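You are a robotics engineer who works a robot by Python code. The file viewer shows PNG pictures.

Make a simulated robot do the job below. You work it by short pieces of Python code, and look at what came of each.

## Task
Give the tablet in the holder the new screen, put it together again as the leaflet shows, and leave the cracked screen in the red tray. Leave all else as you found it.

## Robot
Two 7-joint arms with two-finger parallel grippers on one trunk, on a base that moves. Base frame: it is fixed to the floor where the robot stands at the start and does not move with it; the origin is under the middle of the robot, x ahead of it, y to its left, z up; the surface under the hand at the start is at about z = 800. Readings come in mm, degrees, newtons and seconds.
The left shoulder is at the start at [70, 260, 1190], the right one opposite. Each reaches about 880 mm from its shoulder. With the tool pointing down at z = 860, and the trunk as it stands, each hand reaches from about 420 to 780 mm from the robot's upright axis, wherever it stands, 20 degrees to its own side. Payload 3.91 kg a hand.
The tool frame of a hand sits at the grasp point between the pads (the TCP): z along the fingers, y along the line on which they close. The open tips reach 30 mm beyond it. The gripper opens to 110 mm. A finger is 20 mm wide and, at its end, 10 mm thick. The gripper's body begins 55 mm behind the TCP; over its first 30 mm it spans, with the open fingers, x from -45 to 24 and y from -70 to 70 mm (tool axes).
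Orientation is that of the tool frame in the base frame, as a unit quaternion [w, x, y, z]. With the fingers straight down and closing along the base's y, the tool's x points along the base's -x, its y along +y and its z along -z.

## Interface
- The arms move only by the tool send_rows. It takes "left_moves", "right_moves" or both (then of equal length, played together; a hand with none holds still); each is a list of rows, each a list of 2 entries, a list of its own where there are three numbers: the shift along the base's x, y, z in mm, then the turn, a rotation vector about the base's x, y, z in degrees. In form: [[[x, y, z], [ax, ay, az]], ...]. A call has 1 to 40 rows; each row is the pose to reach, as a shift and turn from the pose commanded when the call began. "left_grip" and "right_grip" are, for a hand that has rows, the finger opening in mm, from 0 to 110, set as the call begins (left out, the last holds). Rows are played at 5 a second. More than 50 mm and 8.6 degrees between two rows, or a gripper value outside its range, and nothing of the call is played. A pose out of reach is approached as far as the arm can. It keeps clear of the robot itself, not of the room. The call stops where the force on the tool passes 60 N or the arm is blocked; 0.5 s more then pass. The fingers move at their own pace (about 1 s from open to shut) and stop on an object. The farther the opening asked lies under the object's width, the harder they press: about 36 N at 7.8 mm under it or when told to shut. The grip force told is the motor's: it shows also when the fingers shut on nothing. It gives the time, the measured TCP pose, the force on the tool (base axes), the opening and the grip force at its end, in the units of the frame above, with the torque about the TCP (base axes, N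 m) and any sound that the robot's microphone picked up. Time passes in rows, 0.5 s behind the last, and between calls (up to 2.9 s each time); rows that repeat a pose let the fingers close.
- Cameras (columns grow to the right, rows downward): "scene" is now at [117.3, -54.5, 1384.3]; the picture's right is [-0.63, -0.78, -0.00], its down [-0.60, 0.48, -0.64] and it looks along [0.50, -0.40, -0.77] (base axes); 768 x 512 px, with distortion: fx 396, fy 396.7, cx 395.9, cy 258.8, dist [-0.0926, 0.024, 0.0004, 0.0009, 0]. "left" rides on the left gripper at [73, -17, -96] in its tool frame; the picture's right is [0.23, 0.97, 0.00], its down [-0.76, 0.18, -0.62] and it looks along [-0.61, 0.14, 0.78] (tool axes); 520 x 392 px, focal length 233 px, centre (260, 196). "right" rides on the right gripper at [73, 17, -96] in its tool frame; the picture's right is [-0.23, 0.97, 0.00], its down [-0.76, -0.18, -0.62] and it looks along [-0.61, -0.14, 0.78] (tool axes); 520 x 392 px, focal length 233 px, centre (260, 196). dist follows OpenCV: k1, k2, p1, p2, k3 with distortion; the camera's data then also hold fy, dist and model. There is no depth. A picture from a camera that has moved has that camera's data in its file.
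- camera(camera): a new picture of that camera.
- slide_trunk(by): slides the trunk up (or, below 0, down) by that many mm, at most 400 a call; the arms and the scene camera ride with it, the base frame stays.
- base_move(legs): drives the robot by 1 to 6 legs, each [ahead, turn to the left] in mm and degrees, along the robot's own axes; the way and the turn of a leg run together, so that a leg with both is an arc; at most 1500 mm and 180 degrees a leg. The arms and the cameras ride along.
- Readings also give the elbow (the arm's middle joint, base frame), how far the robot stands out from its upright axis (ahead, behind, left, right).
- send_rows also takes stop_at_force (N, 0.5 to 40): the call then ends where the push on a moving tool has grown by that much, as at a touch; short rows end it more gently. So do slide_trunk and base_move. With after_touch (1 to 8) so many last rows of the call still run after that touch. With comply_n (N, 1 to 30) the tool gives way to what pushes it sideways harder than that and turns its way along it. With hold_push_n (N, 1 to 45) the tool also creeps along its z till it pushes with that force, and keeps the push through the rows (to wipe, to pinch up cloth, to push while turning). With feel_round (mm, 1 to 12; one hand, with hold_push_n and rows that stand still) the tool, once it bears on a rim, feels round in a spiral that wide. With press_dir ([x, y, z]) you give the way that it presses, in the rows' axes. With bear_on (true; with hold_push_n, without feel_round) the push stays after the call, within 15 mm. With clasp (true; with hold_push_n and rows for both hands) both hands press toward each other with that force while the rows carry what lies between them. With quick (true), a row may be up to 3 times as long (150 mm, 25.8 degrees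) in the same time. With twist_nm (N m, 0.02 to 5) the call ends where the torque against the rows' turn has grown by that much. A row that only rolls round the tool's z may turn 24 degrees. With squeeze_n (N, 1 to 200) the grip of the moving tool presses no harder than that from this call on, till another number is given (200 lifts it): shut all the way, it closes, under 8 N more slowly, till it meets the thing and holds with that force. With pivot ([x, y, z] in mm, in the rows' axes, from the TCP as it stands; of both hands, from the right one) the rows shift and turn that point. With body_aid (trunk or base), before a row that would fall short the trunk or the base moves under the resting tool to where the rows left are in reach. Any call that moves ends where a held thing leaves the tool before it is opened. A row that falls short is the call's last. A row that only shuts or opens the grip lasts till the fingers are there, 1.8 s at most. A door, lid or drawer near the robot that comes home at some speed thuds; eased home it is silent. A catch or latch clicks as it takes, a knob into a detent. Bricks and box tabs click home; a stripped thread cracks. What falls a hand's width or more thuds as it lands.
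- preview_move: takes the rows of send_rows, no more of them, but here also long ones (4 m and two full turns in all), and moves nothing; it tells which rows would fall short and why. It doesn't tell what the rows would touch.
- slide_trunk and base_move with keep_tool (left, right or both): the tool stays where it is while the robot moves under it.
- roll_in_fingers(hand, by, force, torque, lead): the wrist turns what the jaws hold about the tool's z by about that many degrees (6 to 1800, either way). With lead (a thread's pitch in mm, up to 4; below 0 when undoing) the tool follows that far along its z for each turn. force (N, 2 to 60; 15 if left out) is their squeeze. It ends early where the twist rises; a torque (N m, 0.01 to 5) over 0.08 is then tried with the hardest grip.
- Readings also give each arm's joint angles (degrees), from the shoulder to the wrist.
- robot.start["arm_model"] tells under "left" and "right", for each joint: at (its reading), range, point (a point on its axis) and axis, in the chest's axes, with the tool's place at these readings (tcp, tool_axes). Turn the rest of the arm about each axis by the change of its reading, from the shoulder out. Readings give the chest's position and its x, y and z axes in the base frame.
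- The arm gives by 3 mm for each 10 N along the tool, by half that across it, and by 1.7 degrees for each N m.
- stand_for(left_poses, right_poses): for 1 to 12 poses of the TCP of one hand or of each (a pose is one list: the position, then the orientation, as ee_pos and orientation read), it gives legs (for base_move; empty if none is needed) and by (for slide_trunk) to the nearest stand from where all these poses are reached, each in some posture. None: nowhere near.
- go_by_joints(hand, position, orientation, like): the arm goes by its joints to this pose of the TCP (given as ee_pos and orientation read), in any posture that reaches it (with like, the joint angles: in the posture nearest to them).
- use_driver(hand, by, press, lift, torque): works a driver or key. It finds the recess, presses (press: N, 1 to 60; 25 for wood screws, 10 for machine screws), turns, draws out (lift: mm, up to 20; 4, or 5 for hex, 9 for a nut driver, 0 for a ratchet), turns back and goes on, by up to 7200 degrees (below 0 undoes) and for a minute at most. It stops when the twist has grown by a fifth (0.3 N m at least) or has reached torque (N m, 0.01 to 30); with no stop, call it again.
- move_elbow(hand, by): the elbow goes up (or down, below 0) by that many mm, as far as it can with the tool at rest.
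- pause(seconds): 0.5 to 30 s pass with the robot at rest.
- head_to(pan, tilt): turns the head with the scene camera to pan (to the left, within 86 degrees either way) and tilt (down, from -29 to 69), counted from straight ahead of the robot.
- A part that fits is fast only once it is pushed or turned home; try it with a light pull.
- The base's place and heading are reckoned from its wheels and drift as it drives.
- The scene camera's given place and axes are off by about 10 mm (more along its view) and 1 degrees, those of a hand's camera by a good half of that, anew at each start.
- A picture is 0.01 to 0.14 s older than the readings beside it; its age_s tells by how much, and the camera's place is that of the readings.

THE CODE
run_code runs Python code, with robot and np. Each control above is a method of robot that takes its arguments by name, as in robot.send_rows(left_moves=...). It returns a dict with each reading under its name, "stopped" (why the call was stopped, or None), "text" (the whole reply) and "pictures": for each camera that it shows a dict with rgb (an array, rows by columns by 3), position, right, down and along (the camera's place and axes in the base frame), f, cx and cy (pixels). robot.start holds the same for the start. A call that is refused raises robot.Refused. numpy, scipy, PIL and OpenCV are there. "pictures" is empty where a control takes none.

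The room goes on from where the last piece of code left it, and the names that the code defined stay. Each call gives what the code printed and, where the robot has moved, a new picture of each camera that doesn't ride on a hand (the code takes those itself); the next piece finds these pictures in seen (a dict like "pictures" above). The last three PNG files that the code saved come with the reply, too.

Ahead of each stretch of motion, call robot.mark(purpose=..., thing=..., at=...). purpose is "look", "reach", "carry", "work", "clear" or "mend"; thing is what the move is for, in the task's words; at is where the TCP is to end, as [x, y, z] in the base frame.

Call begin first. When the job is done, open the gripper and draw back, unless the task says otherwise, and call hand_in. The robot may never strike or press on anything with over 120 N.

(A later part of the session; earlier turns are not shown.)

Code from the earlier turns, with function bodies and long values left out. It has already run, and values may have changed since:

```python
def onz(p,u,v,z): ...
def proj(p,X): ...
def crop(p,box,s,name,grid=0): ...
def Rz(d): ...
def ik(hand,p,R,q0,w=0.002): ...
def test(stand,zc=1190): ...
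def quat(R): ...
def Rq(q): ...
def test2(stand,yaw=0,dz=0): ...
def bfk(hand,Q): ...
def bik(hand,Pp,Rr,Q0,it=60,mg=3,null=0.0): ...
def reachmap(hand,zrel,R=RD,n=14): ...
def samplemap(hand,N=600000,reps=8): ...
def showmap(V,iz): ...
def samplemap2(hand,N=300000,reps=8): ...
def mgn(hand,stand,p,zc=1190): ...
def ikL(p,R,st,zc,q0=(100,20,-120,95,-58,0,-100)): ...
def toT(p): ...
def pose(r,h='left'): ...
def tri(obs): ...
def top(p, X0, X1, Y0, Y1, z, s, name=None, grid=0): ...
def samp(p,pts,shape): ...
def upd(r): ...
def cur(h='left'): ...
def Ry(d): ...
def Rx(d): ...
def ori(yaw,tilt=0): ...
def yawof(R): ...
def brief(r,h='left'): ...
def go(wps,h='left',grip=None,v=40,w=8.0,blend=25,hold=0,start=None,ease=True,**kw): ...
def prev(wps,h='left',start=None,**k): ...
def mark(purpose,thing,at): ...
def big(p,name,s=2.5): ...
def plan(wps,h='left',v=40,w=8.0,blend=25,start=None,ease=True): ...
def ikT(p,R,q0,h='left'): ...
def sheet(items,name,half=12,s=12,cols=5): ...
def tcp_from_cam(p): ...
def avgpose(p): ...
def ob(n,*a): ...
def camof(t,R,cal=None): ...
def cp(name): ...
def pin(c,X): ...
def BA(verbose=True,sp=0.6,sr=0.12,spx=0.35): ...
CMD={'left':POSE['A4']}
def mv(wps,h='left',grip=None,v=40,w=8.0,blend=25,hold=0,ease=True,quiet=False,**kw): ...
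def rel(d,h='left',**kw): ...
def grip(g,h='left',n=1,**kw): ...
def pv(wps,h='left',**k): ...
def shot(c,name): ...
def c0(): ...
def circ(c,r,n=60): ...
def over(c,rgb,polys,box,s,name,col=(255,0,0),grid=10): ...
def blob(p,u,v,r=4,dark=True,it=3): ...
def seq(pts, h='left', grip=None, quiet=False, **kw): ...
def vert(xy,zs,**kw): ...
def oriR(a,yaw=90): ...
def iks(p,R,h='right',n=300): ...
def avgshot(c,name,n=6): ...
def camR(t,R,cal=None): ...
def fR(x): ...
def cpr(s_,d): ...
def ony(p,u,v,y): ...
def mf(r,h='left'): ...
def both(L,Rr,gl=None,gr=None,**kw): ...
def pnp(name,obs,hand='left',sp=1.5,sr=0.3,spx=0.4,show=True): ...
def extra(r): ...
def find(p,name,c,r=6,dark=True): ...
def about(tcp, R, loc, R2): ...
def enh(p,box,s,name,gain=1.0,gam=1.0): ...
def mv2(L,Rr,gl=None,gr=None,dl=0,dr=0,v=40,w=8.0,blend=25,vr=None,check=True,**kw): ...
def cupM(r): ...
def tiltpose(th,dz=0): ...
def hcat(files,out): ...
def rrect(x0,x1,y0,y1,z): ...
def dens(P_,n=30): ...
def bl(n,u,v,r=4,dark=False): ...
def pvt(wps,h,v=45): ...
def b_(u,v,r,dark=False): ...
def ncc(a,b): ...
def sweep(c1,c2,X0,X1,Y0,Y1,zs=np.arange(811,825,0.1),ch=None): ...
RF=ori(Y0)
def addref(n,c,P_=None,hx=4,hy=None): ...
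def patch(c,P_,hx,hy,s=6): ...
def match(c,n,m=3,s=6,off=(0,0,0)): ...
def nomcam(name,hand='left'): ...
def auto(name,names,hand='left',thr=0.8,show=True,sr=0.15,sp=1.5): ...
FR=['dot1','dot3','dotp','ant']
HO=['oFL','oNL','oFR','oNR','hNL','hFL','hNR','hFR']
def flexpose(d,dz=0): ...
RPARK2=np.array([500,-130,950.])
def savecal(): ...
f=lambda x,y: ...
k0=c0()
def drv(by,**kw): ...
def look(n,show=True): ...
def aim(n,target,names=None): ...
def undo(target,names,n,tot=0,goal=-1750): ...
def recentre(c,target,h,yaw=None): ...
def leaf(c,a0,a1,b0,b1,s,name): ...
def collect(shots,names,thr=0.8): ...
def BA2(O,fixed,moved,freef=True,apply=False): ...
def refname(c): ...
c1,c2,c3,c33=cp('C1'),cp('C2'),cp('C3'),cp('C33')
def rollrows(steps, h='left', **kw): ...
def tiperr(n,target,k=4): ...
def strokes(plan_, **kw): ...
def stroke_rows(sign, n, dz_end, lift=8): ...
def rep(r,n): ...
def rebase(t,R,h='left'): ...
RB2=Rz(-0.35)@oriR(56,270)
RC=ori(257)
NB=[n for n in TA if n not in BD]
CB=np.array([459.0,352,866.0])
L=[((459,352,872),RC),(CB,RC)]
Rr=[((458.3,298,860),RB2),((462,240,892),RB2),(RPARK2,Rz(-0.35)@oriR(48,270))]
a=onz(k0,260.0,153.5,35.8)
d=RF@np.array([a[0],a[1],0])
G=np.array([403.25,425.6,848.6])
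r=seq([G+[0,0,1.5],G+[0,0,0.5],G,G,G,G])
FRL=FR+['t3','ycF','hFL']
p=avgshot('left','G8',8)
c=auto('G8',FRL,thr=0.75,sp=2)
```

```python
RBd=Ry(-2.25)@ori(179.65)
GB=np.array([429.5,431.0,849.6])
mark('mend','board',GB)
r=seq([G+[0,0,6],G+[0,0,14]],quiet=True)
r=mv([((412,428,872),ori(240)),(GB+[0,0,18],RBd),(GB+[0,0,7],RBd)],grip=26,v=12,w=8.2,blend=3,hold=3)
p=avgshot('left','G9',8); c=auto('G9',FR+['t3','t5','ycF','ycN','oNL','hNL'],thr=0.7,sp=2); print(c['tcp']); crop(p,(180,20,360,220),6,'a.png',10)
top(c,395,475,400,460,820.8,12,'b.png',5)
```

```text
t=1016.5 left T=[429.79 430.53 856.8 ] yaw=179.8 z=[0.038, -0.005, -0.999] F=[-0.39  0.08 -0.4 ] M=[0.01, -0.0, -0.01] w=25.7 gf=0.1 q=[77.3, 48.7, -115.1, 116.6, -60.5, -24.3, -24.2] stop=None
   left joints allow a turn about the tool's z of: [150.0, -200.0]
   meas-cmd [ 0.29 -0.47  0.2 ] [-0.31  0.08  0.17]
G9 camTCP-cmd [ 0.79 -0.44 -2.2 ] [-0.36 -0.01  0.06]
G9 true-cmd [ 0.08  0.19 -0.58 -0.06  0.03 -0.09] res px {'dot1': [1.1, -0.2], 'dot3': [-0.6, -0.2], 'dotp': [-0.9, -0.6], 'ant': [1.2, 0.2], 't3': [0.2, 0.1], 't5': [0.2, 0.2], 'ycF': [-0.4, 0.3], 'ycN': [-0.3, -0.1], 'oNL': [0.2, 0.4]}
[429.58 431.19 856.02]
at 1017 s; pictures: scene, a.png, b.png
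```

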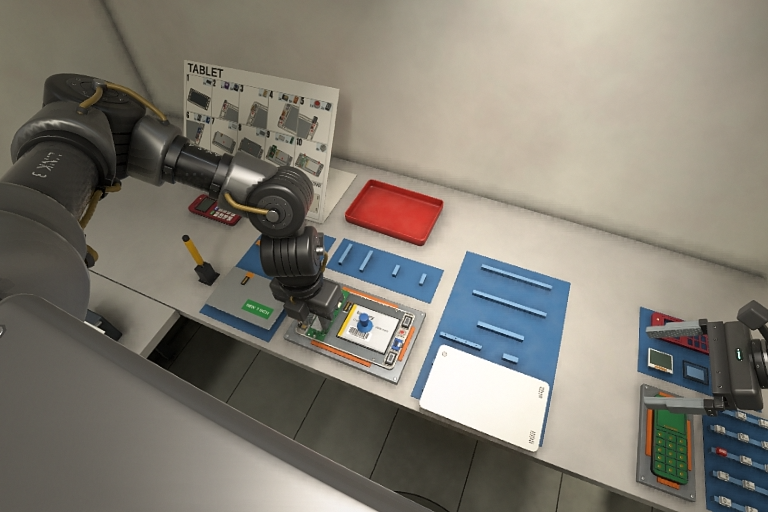

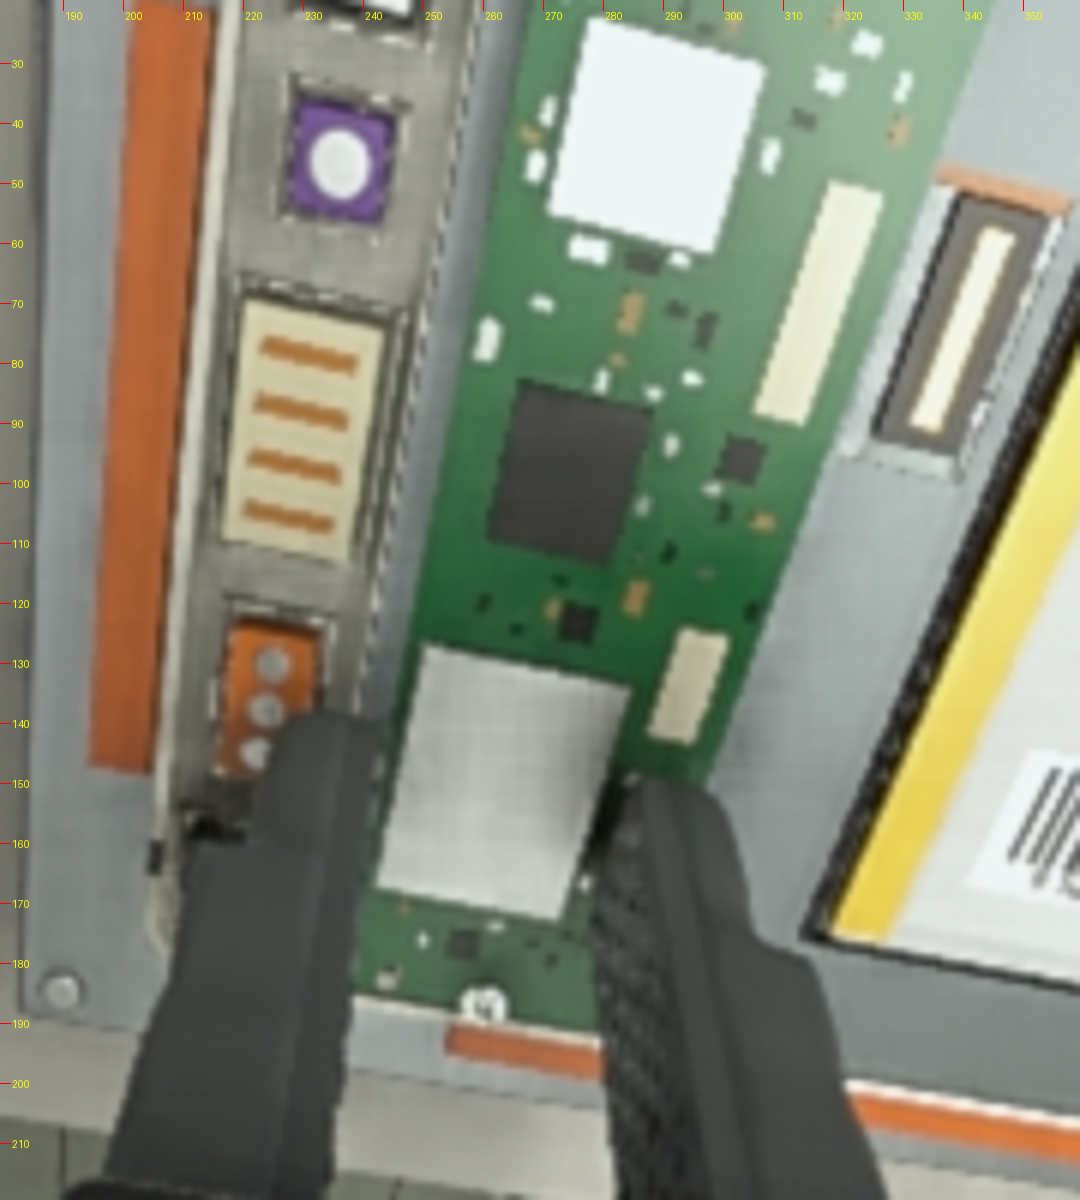

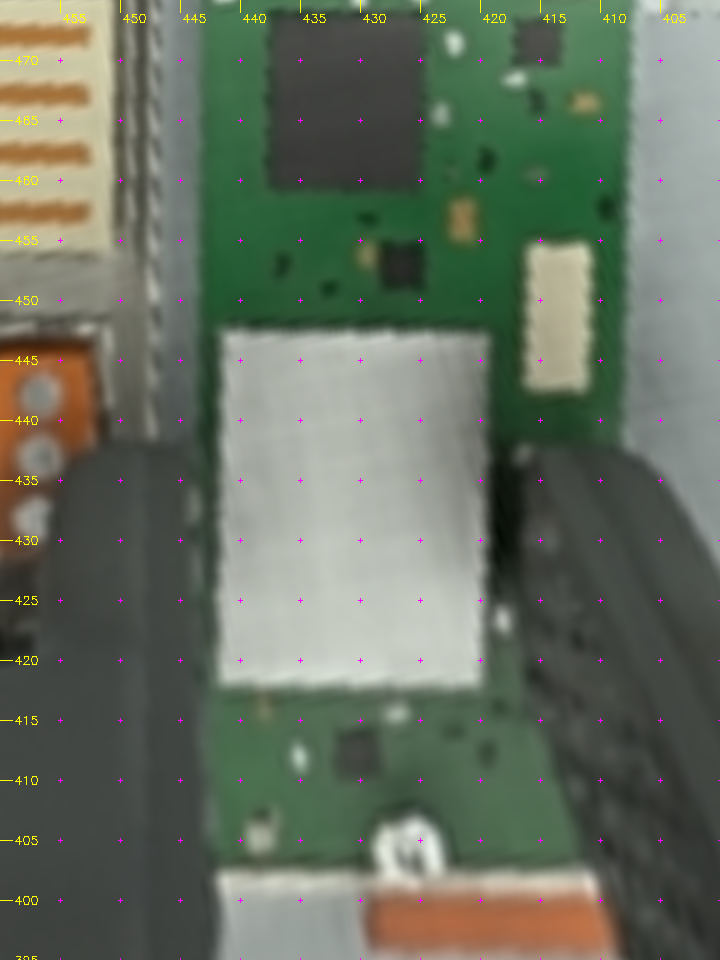

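```python
GB=np.array([429.5,430.6,849.5])
r=seq([GB+[0,0,3.5],GB+[0,0,1],GB,GB,GB]); print(mf(r))
BL=FR+['t3','t5','ycF','ycN']
p=avgshot('left','G10',4); c=auto('G10',BL,thr=0.7,sp=2,show=False); print(c['tcp'])
if mf(r)[2]<2:
    r=grip(0,squeeze_n=18)
    p=avgshot('left','G11',6); c=auto('G11',BL,thr=0.7,sp=2,show=False); print(c['tcp']); crop(p,(220,110,320,220),7,'t1.png',10)
    mark('work','board',GB+[0,0,7])
    r=seq([GB+[0,0,d] for d in (1,2,3.5,5,7,7,7)]); print(mf(r))
    p=avgshot('left','G12',6); c=auto('G12',BL,thr=0.7,sp=2,show=False); print(c['tcp']); crop(p,(220,110,320,220),7,'t2.png',10); hcat(['t1.png','t2.png'],'a.png')
```

```text
t=1017.6 left T=[430.95 430.2  849.1 ] yaw=179.8 z=[0.038, -0.005, -0.999] F=[0.22 0.57 0.9 ] M=[0.0, 0.0, 0.0] w=25.8 gf=0.3 q=[76.8, 48.0, -116.2, 115.4, -58.7, -24.7, -25.0] stop=None
   left joints allow a turn about the tool's z of: [150.0, -200.0]
   meas-cmd [ 1.45 -0.4  -0.4 ] [-0.31  0.08  0.17]
[0.05 0.05 0.52]
G10 camTCP-cmd [ 0.21 -1.85 -2.5 ] [-0.28  0.01  0.16]
[429.82 430.56 849.01]
t=1018.4 left T=[430.99 430.39 849.1 ] yaw=179.8 z=[0.038, -0.005, -0.999] F=[-0.25 -0.25  0.6 ] M=[0.03, 0.01, -0.02] w=21.5 gf=17.5 q=[76.8, 48.0, -116.2, 115.3, -58.8, -24.6, -25.0] stop=None
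   left joints allow a turn about the tool's z of: [150.0, -200.0]
G11 camTCP-cmd [ 0.35 -1.78 -2.48] [-0.24  0.04  0.12]
[429.97 430.67 848.9 ]
t=1019.9 left T=[429.2  430.65 857.3 ] yaw=179.8 z=[0.038, -0.005, -0.999] F=[ 0.63  0.08 -1.1 ] M=[-0.01, 0.01, 0.03] w=21.4 gf=16.7 q=[77.7, 48.3, -116.0, 116.4, -59.8, -24.3, -24.1] stop=None
   left joints allow a turn about the tool's z of: [150.0, -200.0]
   meas-cmd [-0.3   0.05  0.8 ] [-0.31  0.08  0.17]
[-0.23  0.25 -0.2 ]
G12 camTCP-cmd [ 1.22  0.55 -1.5 ] [-0.23  0.03  0.1 ]
[430.14 430.42 856.16]
at 1020 s; pictures: scene, a.png
```

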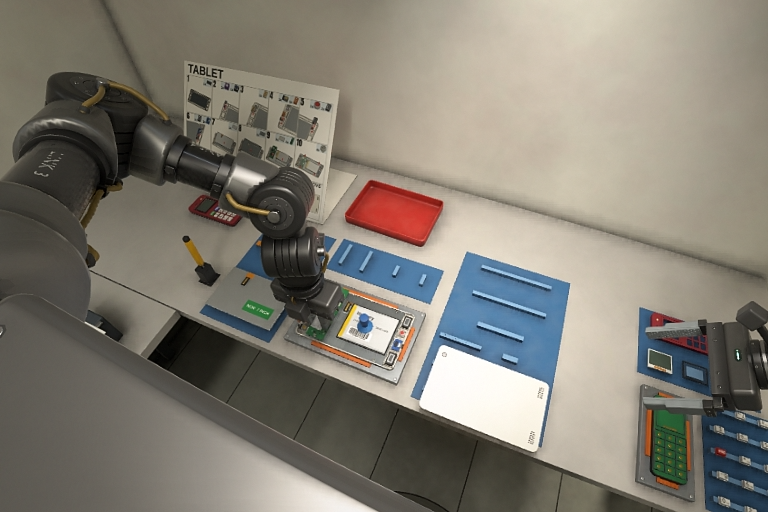

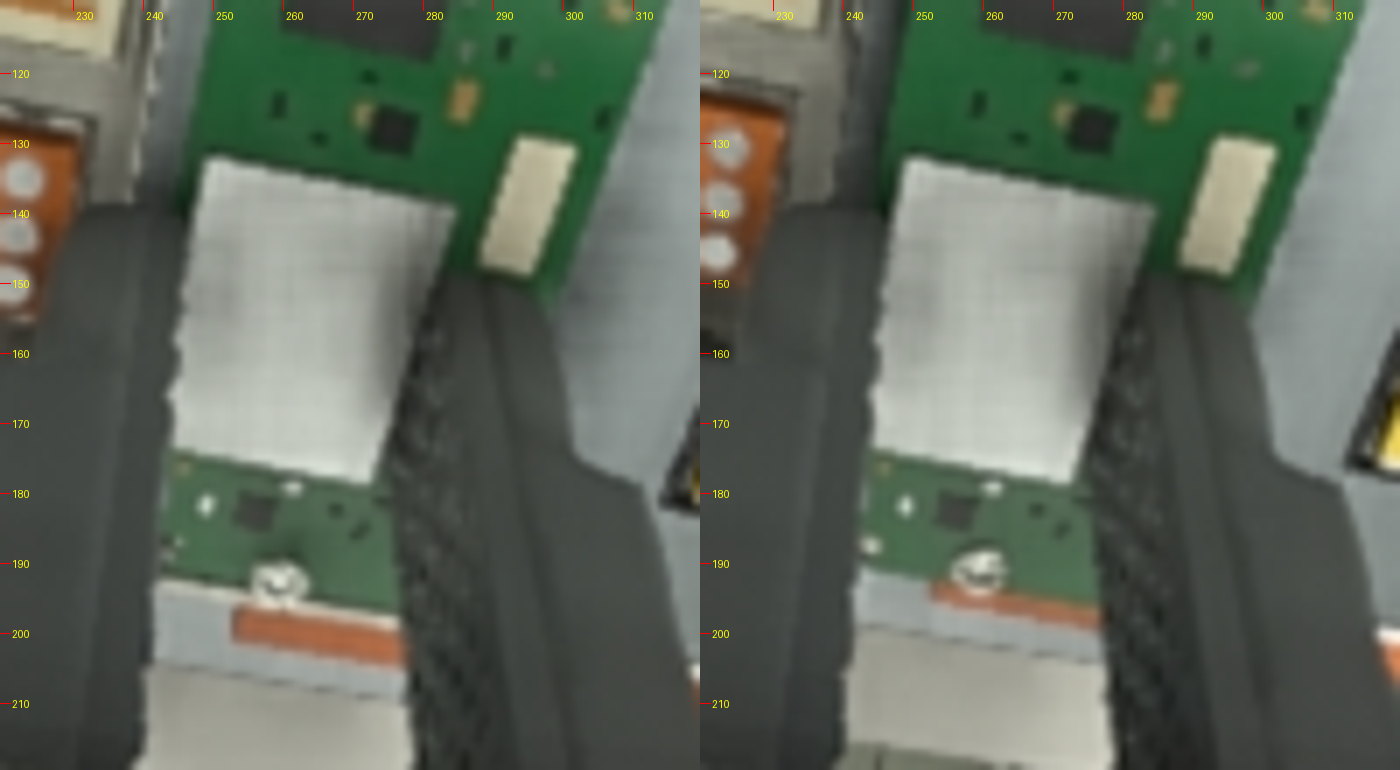

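```python
for u,v in ((1411,233),(1529,232),(1507,271),(1394,273),(1290,469),(1381,468),(1366,496),(1276,497)): print(onz(c1,u/3-.5,v/3-.5,810.8))
BDP=np.array([605,287.5,843.5]); RV=ori(269.65)
mark('carry','board',BDP)
r=mv([(GB+[0,0,22],RBd),((470,435,874),ori(200))],v=10,w=5,blend=6,quiet=True)
p=avgshot('left','G13',6); crop(p,(140,0,400,220),5,'b.png',10)
r=mv([((550,420,874),ori(245)),((603,305,868),RV),((605,287.5,858),RV),((605,287.5,848),RV)],v=20,w=6,blend=10,hold=2)
p=avgshot('left','G14',6); crop(p,(160,0,400,230),5,'a.png',10)
p=avgshot('scene','S16',8); enh(p,(280,255,440,390),9,'c.png',1.0,0.9)
```

```text
[594.37 348.97 810.8 ]
[620.25 348.97 810.8 ]
[620.7  340.85 810.8 ]
[595.2  340.61 810.8 ]
[594.61 289.69 810.8 ]
[619.41 289.83 810.8 ]
[620.   280.84 810.8 ]
[594.75 280.69 810.8 ]
G13 camTCP-cmd [-0.28 -0.58 -1.27] [-0.43  0.1   0.17]
t=1025.7 left T=[605.2  287.18 847.7 ] yaw=269.8 z=[0.006, 0.001, -1.0] F=[0.24 0.16 0.5 ] M=[-0.03, -0.0, 0.01] w=21.4 gf=17.0 q=[74.9, 17.5, -102.4, 68.0, -68.9, -7.4, 53.0] stop=None
   left joints allow a turn about the tool's z of: [250.0, -130.0]
   meas-cmd [ 0.2  -0.32 -0.3 ] [ 0.08 -0.35  0.19]
G14 camTCP-cmd [ 0.11 -1.93 -2.53] [ 0.17 -0.26  0.16]
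at 1026 s; pictures: scene, b.png, a.png, c.png
```

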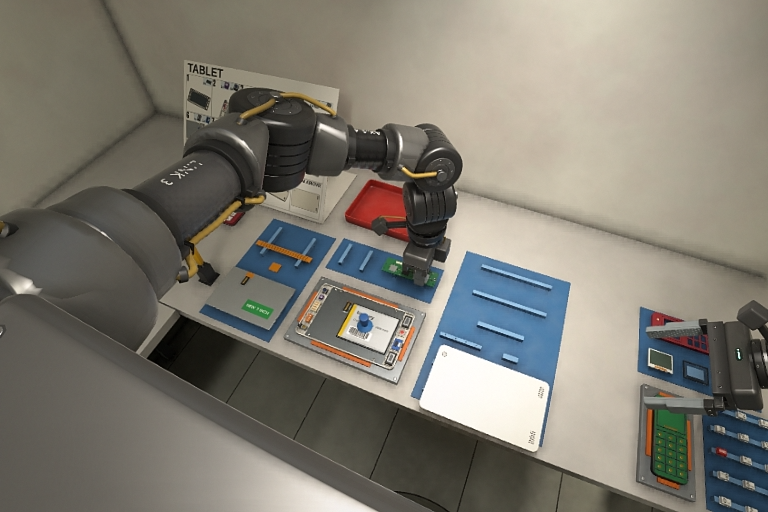

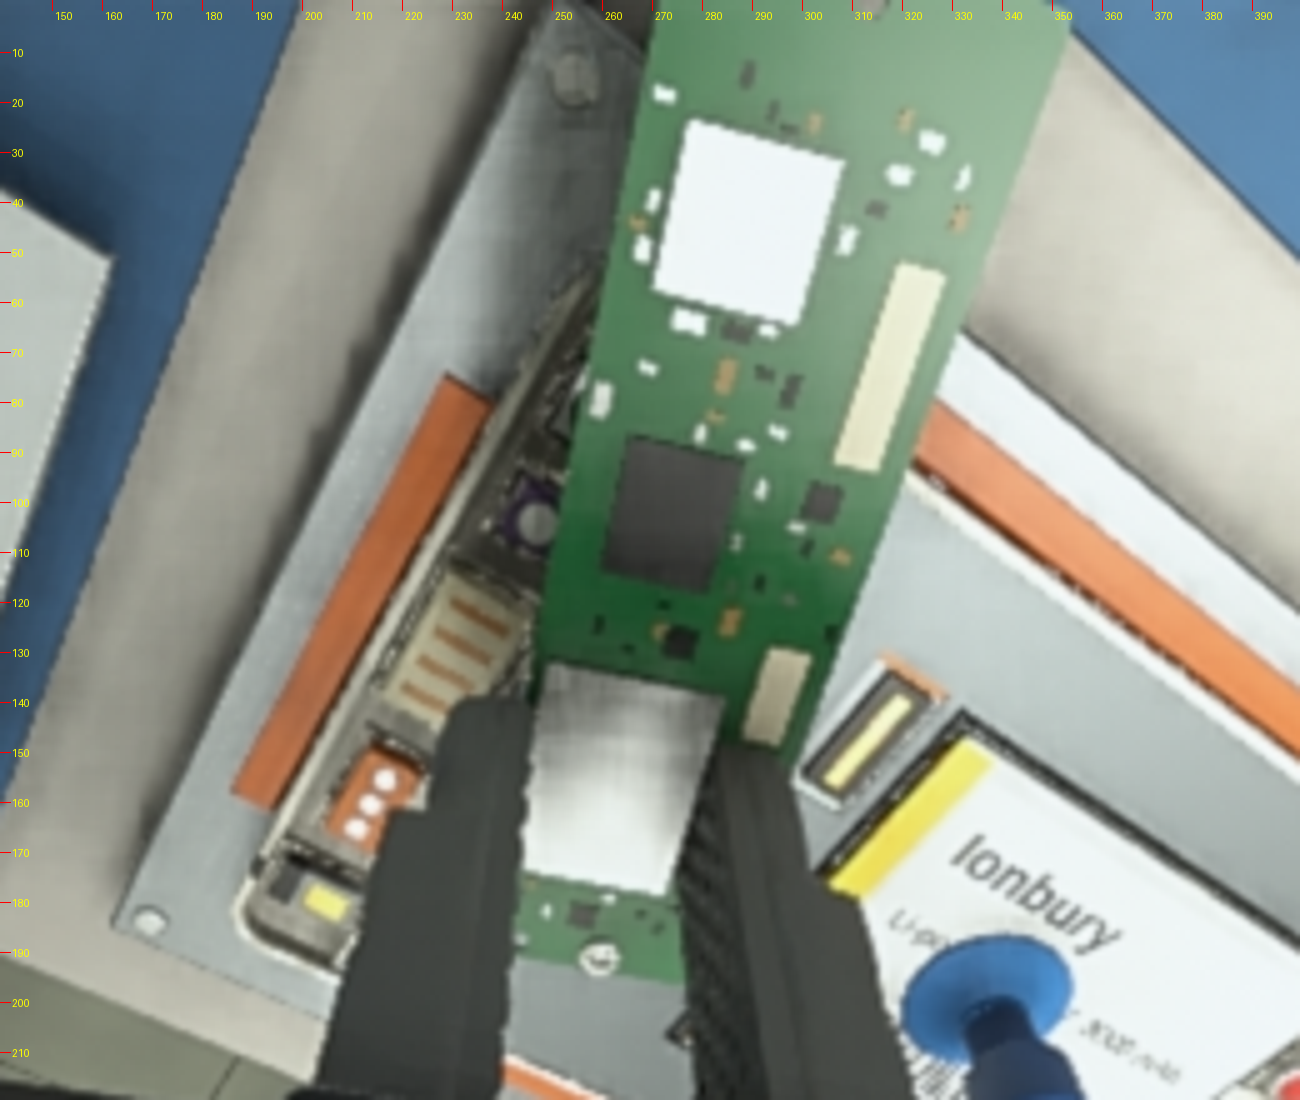

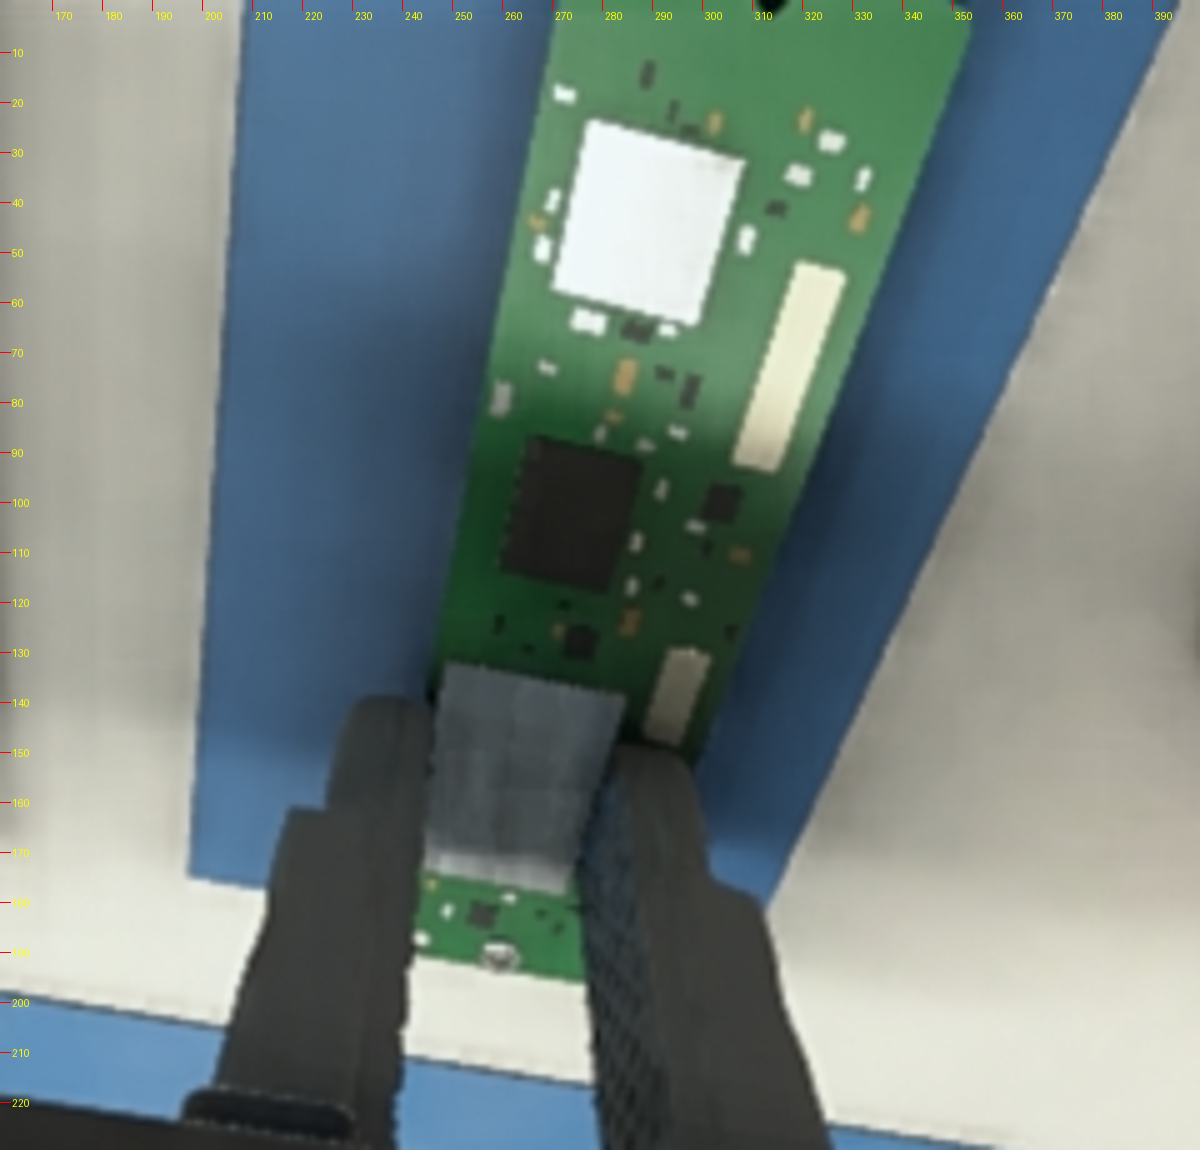

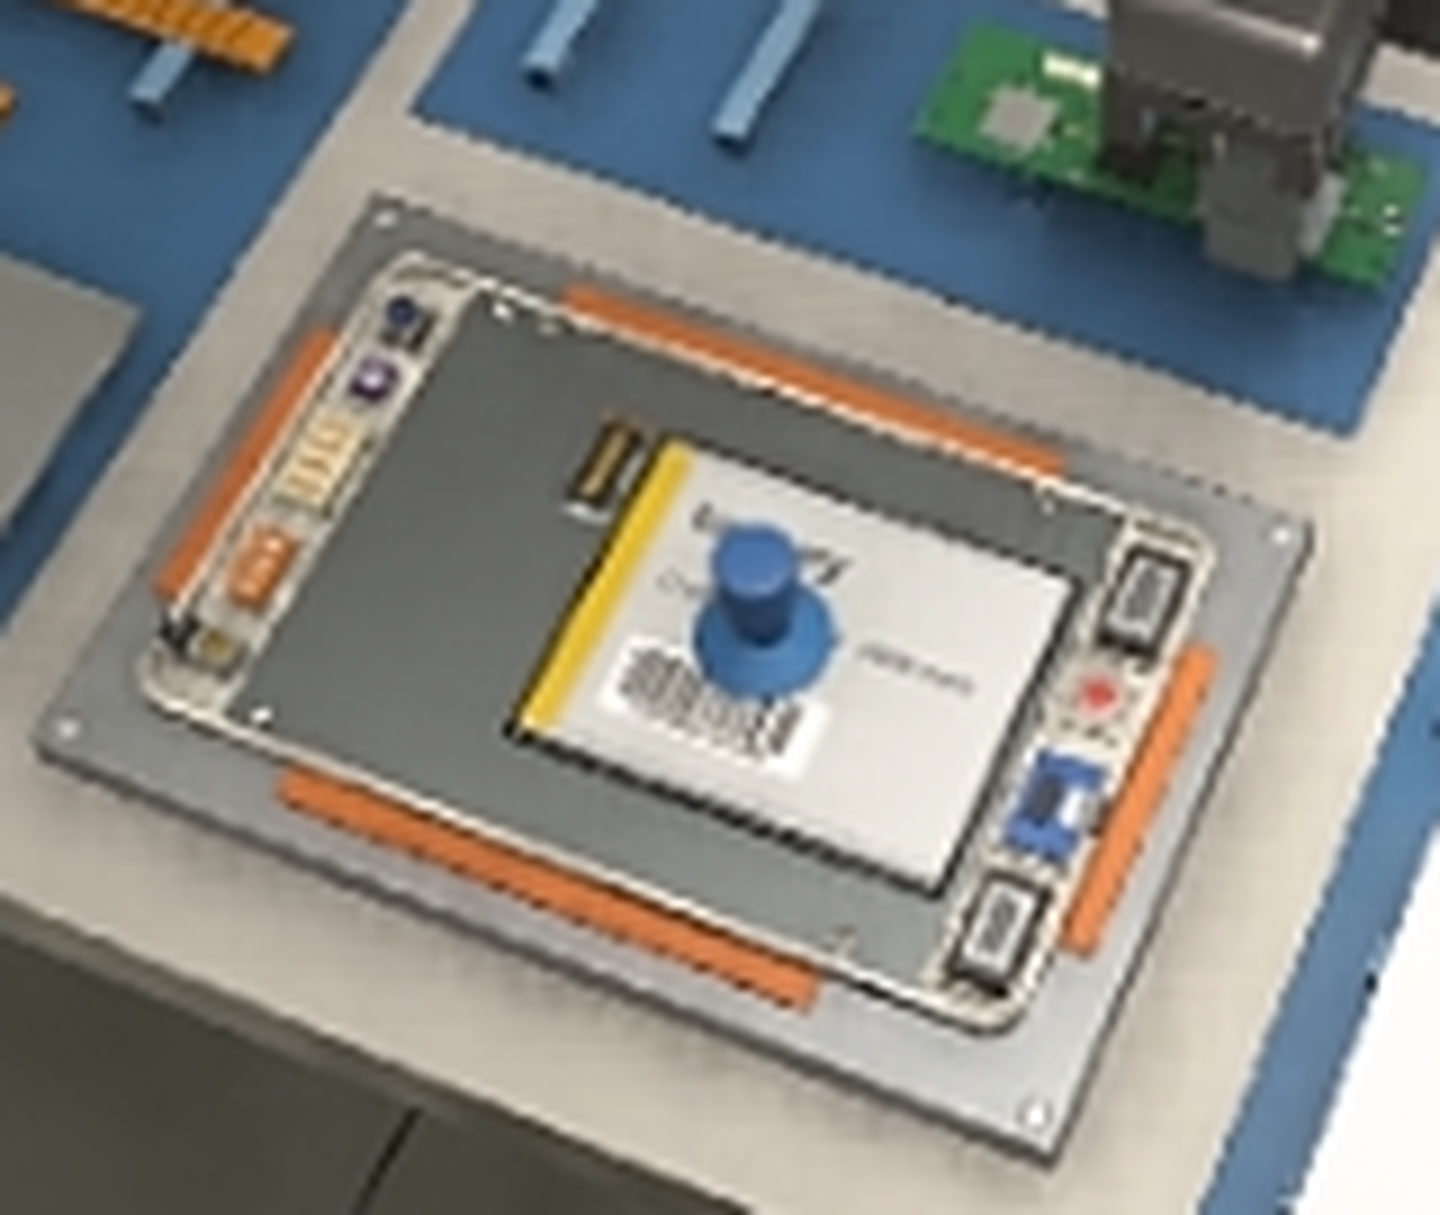

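```python
a=shot('left','G15'); b=shot('scene','S17')
from PIL import Image
Image.fromarray(a['rgb']).resize((1040,784),Image.LANCZOS).save('a.png')
Image.fromarray(b['rgb']).resize((1536,1024),Image.LANCZOS).save('b.png')
print(a.keys())
```

```text
G15 camTCP-cmd [ 0.11 -1.93 -2.53] [ 0.17 -0.26  0.16]
dict_keys(['position', 'right', 'down', 'along', 'f', 'cx', 'cy', 'age_s', 'rgb', 'cam', 'tcp', 'R', 'grip', 'cmd'])
at 1026 s; pictures: a.png, b.png
```

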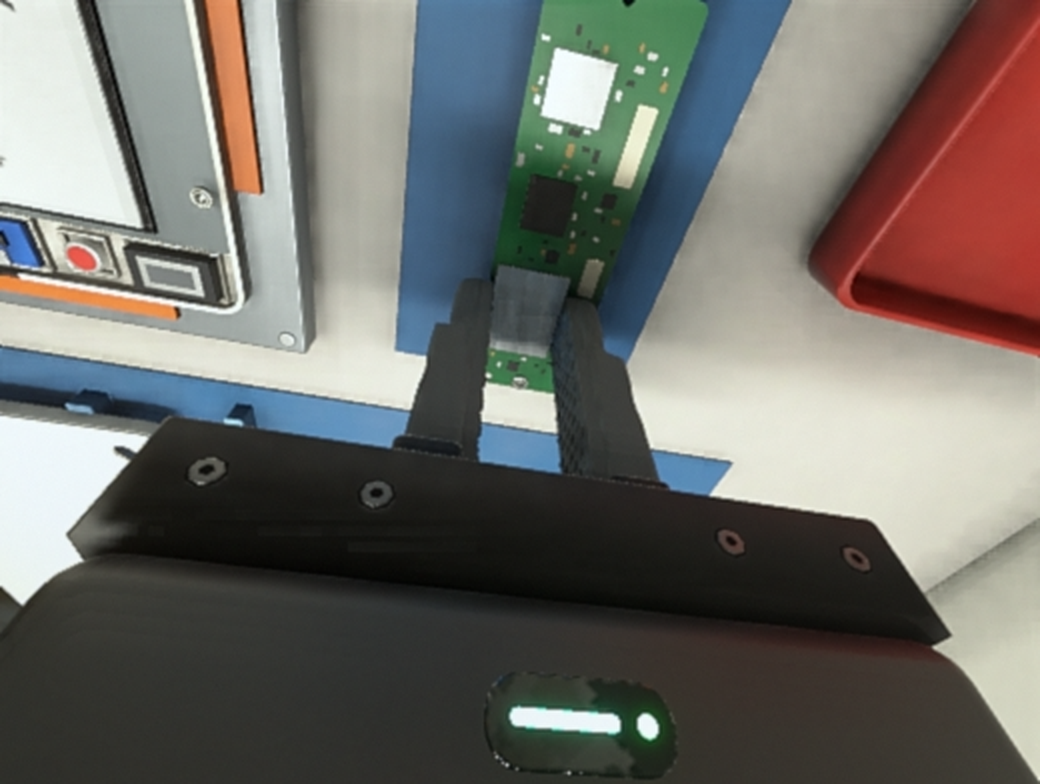

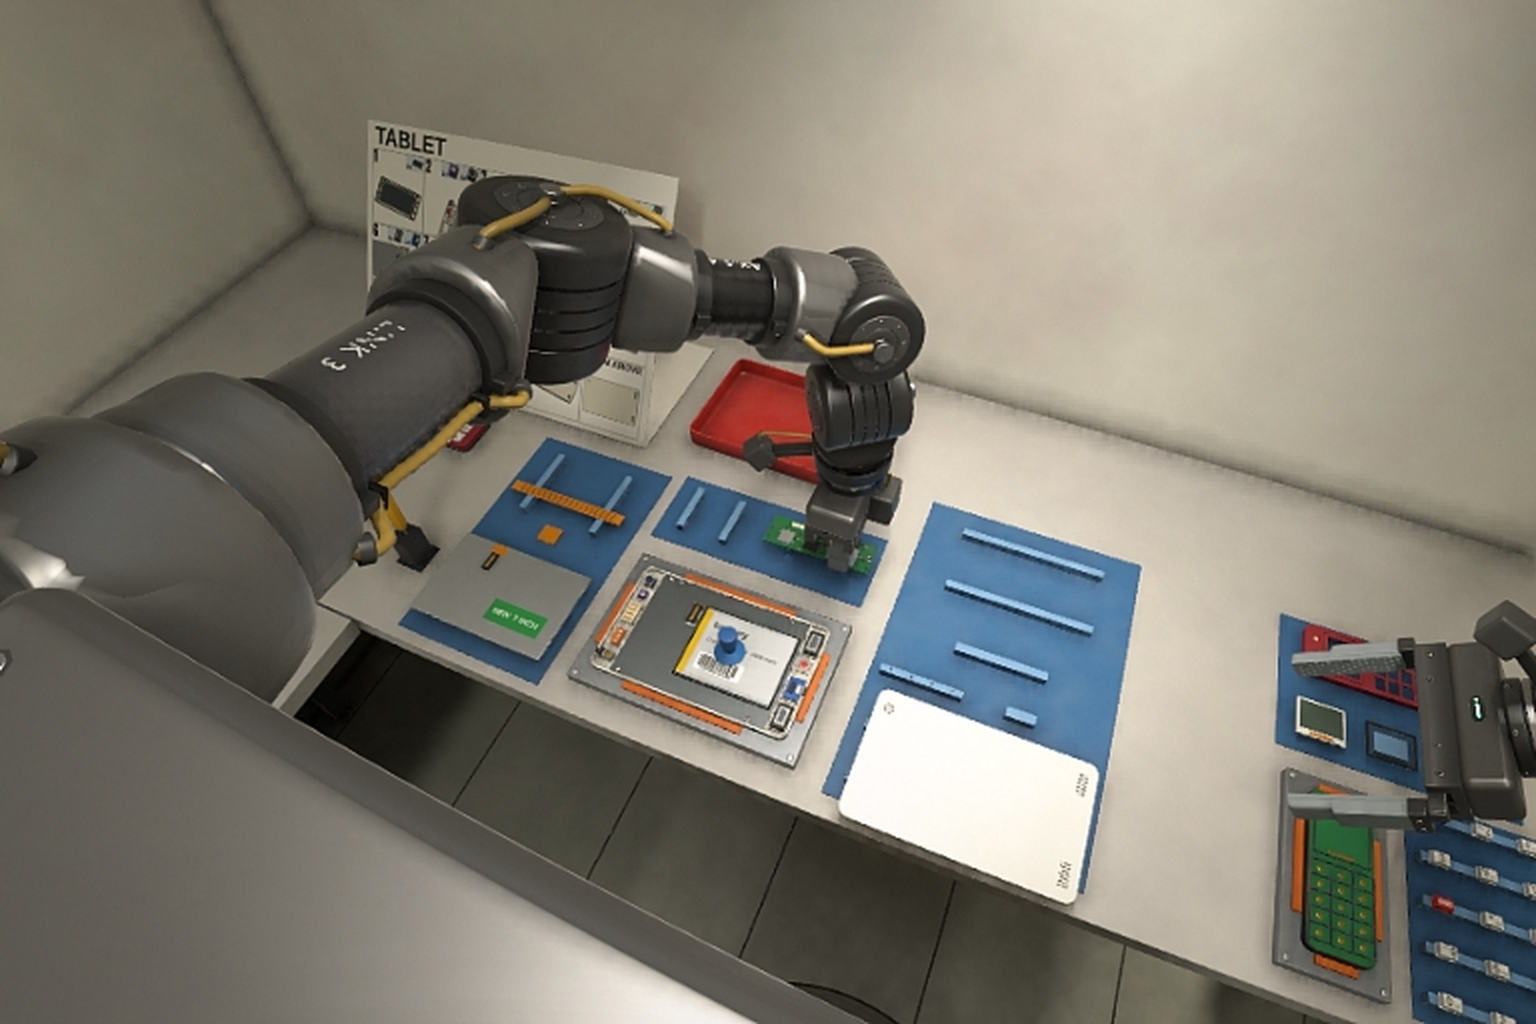

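```python
print(BDP)
mark('carry','board',BDP)
r=mv([(np.array([605,287.5,843.5]),ori(269.65))],'left',v=15,hold=2)
print(mf(r,'left'))
a=shot('left','G16')
Image.fromarray(a['rgb']).resize((1040,784),Image.LANCZOS).save('a.png')
```

```text
[605.  287.5 843.5]
t=1027.0 left T=[604.73 287.89 843.3 ] yaw=269.8 z=[0.006, 0.003, -1.0] F=[-0.02 -0.1  -0.2 ] M=[-0.02, 0.0, -0.02] w=21.4 gf=17.2 q=[74.6, 17.4, -102.6, 67.4, -68.5, -7.4, 52.5] stop=None
   left joints allow a turn about the tool's z of: [250.0, -130.0]
   meas-cmd [-0.27  0.39 -0.2 ] [ 0.19 -0.37  0.19]
[ 0.1  -0.16 -0.32]
G16 camTCP-cmd [ 0.88  0.66 -0.98] [ 0.23 -0.37  0.06]
at 1027 s; pictures: scene, a.png
```

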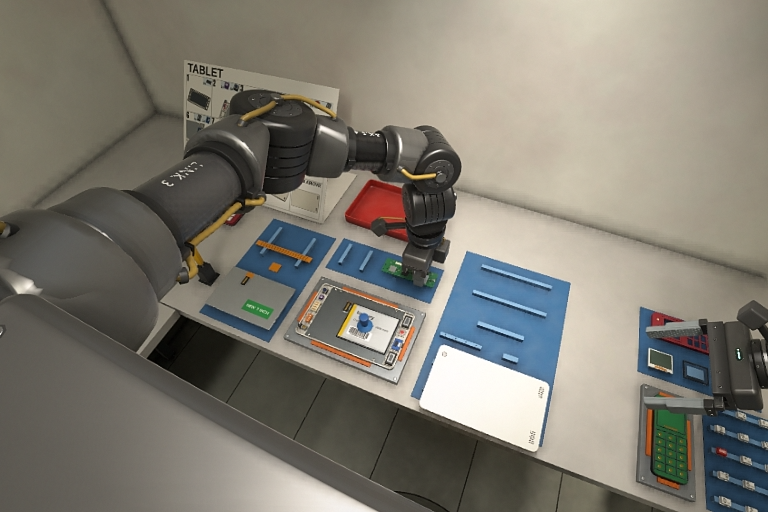

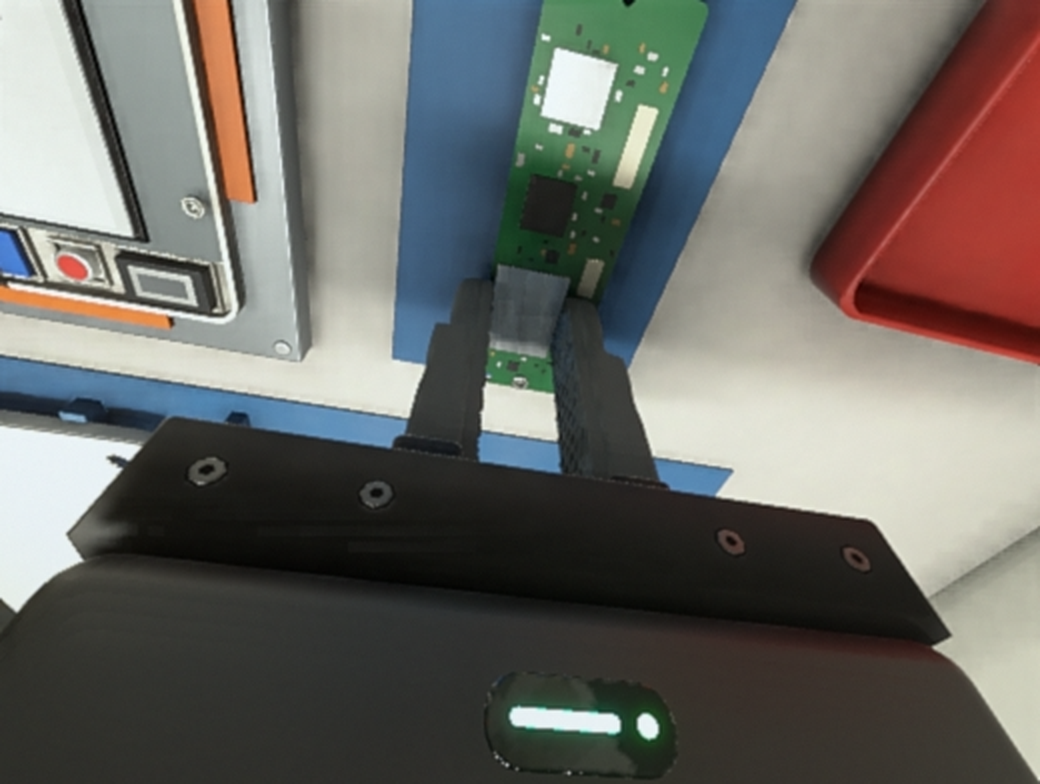

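```python
r=seq([(np.array([605,287.5,842.7]),ori(269.65))]*3,'left')
print(mf(r,'left'))
```

```text
t=1027.7 left T=[605.44 286.83 842.7 ] yaw=269.8 z=[0.006, 0.003, -1.0] F=[-0.9  -0.94  0.8 ] M=[-0.02, 0.01, 0.0] w=21.4 gf=17.1 q=[74.5, 17.3, -102.6, 67.4, -68.5, -7.5, 52.5] stop=None
   left joints allow a turn about the tool's z of: [250.0, -130.0]
   meas-cmd [ 0.44 -0.67  0.  ] [ 0.19 -0.37  0.19]
[-0.35  0.1   0.53]
at 1028 s; pictures: scene
```

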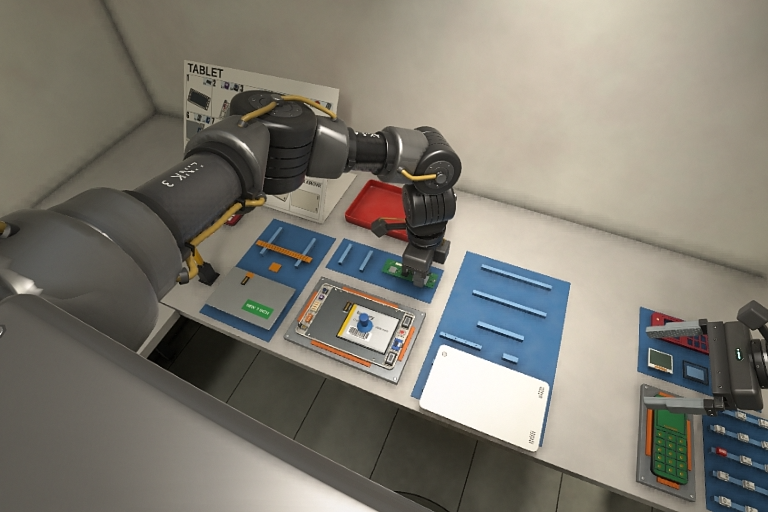

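```python
BDPc=np.array([605,287.5,842.7])
mark('clear','board',[605,287.5,870])
r=seq([(BDPc,RF)]*2+[(BDPc+[0,0,4],RF),(BDPc+[0,0,14],RF)],'left',grip=29,squeeze_n=200,quiet=True)
a=shot('left','G17')
mark('reach','screw',[513.4,419.7,866])
r=mv([(np.array([598,297,880]),RF),(np.array([520,410,880]),RF),(np.array([513.4,419.7,866]),RF)],'left',grip=14,v=35,hold=2)
b=shot('left','G18')
Image.fromarray(a['rgb']).resize((1040,784),Image.LANCZOS).save('a.png')
Image.fromarray(b['rgb']).resize((1040,784),Image.LANCZOS).save('b.png')
```

```text
G17 camTCP-cmd [ 0.71 -0.61 -1.04] [ 0.25 -0.27  0.11]
t=1031.5 left T=[513.48 419.62 867.  ] yaw=269.8 z=[0.006, 0.003, -1.0] F=[-0.47 -0.31  0.  ] M=[0.04, 0.0, -0.01] w=14.4 gf=0.1 q=[74.1, 42.7, -101.4, 98.3, -69.4, -15.0, 56.3] stop=None
   left joints allow a turn about the tool's z of: [240.0, -120.0]
   meas-cmd [ 0.08 -0.08  1.  ] [ 0.19 -0.37  0.19]
G18 camTCP-cmd [ 2.17 -2.47 -1.65] [ 0.27 -0.32  0.1 ]
at 1032 s; pictures: scene, a.png, b.png
```

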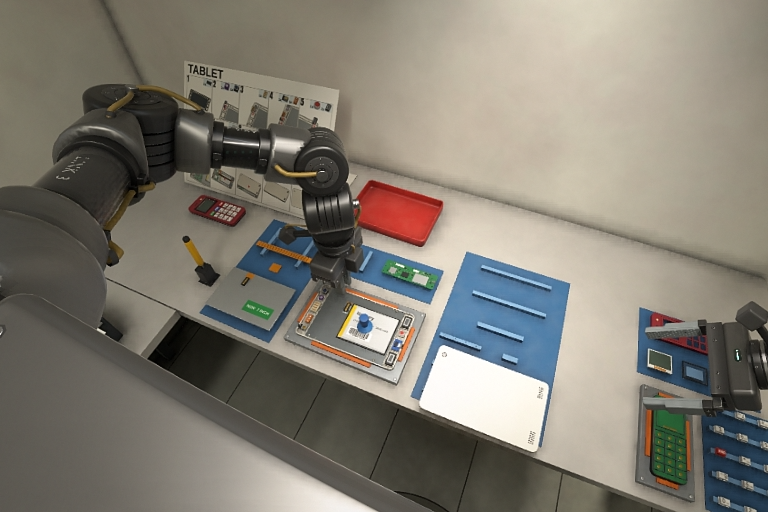

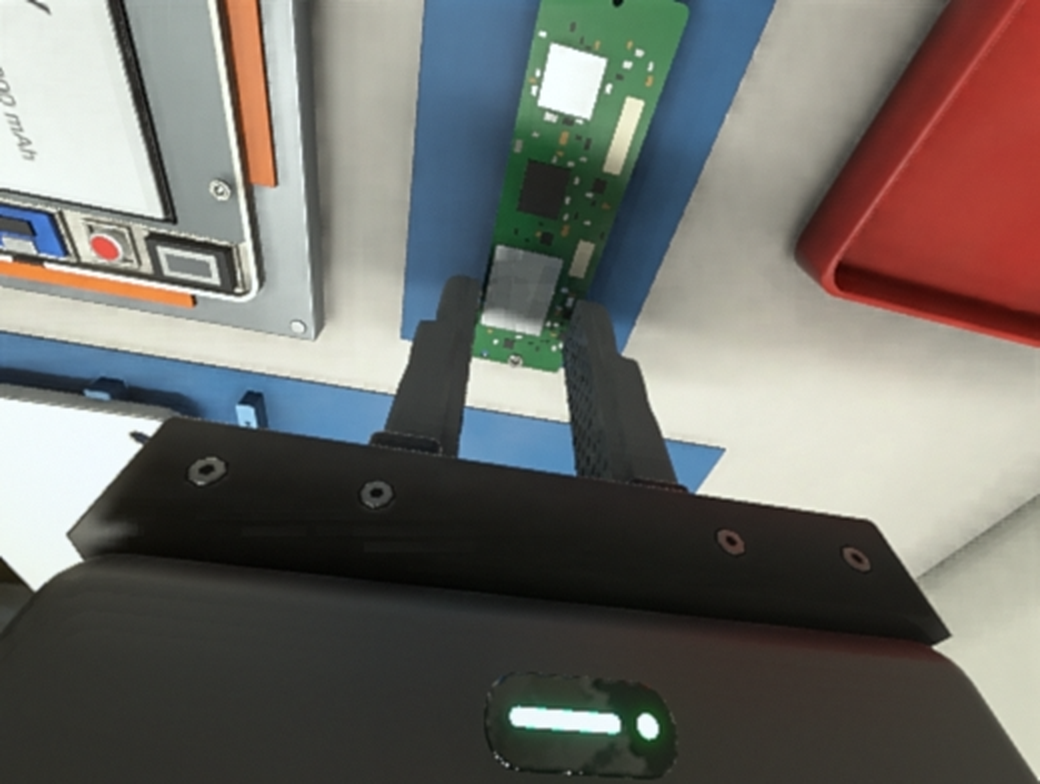

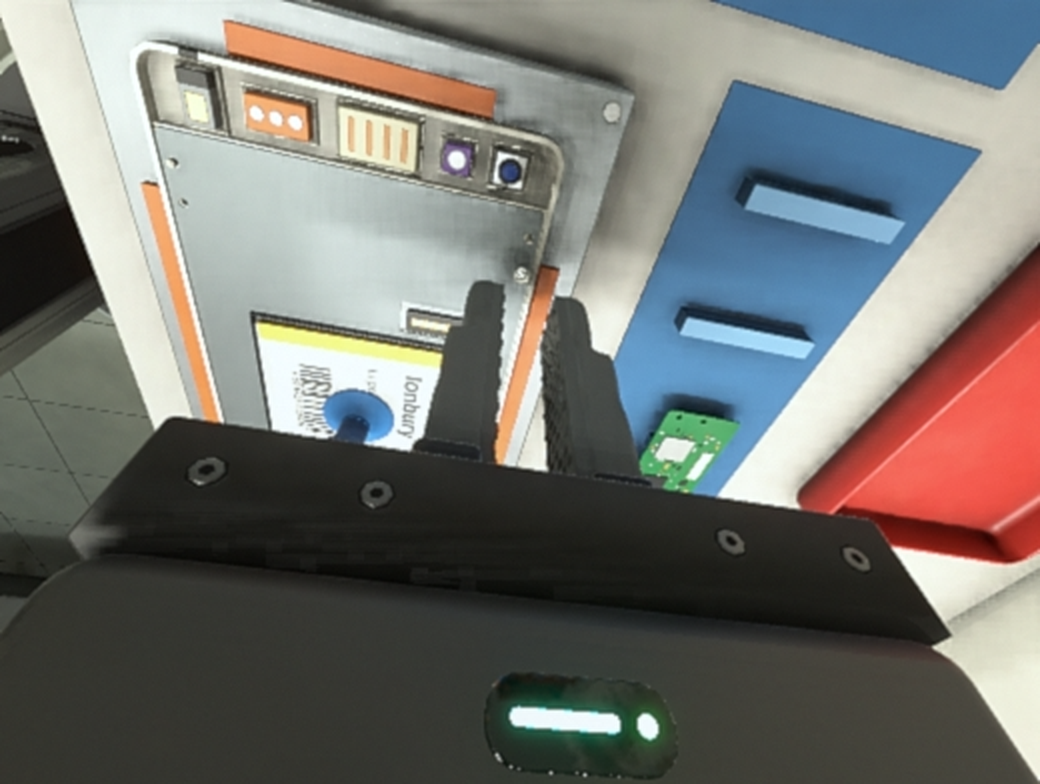

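```python
b=avgshot('left','G18',4)
print(NB)
c=auto('G18',NB)
print(c['tcp'],c.keys())
import inspect
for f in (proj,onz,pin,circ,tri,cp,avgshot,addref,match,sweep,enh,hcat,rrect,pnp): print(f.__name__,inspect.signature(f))
```

```text
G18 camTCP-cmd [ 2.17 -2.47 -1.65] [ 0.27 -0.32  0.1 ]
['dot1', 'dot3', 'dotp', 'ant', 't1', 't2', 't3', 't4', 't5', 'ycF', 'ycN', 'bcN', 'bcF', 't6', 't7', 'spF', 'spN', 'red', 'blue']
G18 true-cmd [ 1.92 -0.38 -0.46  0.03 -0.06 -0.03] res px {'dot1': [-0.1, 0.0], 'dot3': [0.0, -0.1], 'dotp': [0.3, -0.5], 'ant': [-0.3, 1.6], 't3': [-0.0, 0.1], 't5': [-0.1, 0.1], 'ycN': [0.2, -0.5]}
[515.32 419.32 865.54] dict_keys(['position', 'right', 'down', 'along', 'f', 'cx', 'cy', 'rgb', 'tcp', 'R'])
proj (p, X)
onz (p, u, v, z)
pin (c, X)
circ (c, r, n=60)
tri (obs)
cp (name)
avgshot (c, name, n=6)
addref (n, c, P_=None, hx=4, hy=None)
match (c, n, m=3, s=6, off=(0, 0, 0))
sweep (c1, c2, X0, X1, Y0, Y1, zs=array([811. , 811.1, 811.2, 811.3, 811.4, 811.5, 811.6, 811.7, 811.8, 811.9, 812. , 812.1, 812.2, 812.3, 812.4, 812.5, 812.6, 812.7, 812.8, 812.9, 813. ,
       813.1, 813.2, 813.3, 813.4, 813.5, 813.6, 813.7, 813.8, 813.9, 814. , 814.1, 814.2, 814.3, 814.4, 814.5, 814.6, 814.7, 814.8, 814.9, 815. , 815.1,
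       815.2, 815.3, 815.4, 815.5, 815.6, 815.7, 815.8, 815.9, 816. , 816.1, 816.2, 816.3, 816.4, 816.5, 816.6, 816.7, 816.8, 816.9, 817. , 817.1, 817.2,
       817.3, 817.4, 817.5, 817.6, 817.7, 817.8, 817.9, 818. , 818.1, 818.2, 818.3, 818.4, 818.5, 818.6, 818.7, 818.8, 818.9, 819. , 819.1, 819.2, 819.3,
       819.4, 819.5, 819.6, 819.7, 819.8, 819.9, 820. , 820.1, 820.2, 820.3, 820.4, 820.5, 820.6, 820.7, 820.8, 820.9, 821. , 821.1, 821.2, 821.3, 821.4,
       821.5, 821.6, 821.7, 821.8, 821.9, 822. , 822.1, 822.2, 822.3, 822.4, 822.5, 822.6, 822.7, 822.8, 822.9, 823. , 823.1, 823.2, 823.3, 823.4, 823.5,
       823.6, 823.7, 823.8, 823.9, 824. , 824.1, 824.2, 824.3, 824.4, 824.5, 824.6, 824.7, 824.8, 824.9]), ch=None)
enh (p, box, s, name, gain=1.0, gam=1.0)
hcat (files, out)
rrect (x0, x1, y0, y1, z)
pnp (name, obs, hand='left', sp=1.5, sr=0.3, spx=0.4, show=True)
at 1032 s; pictures: none, as the robot has not moved
```

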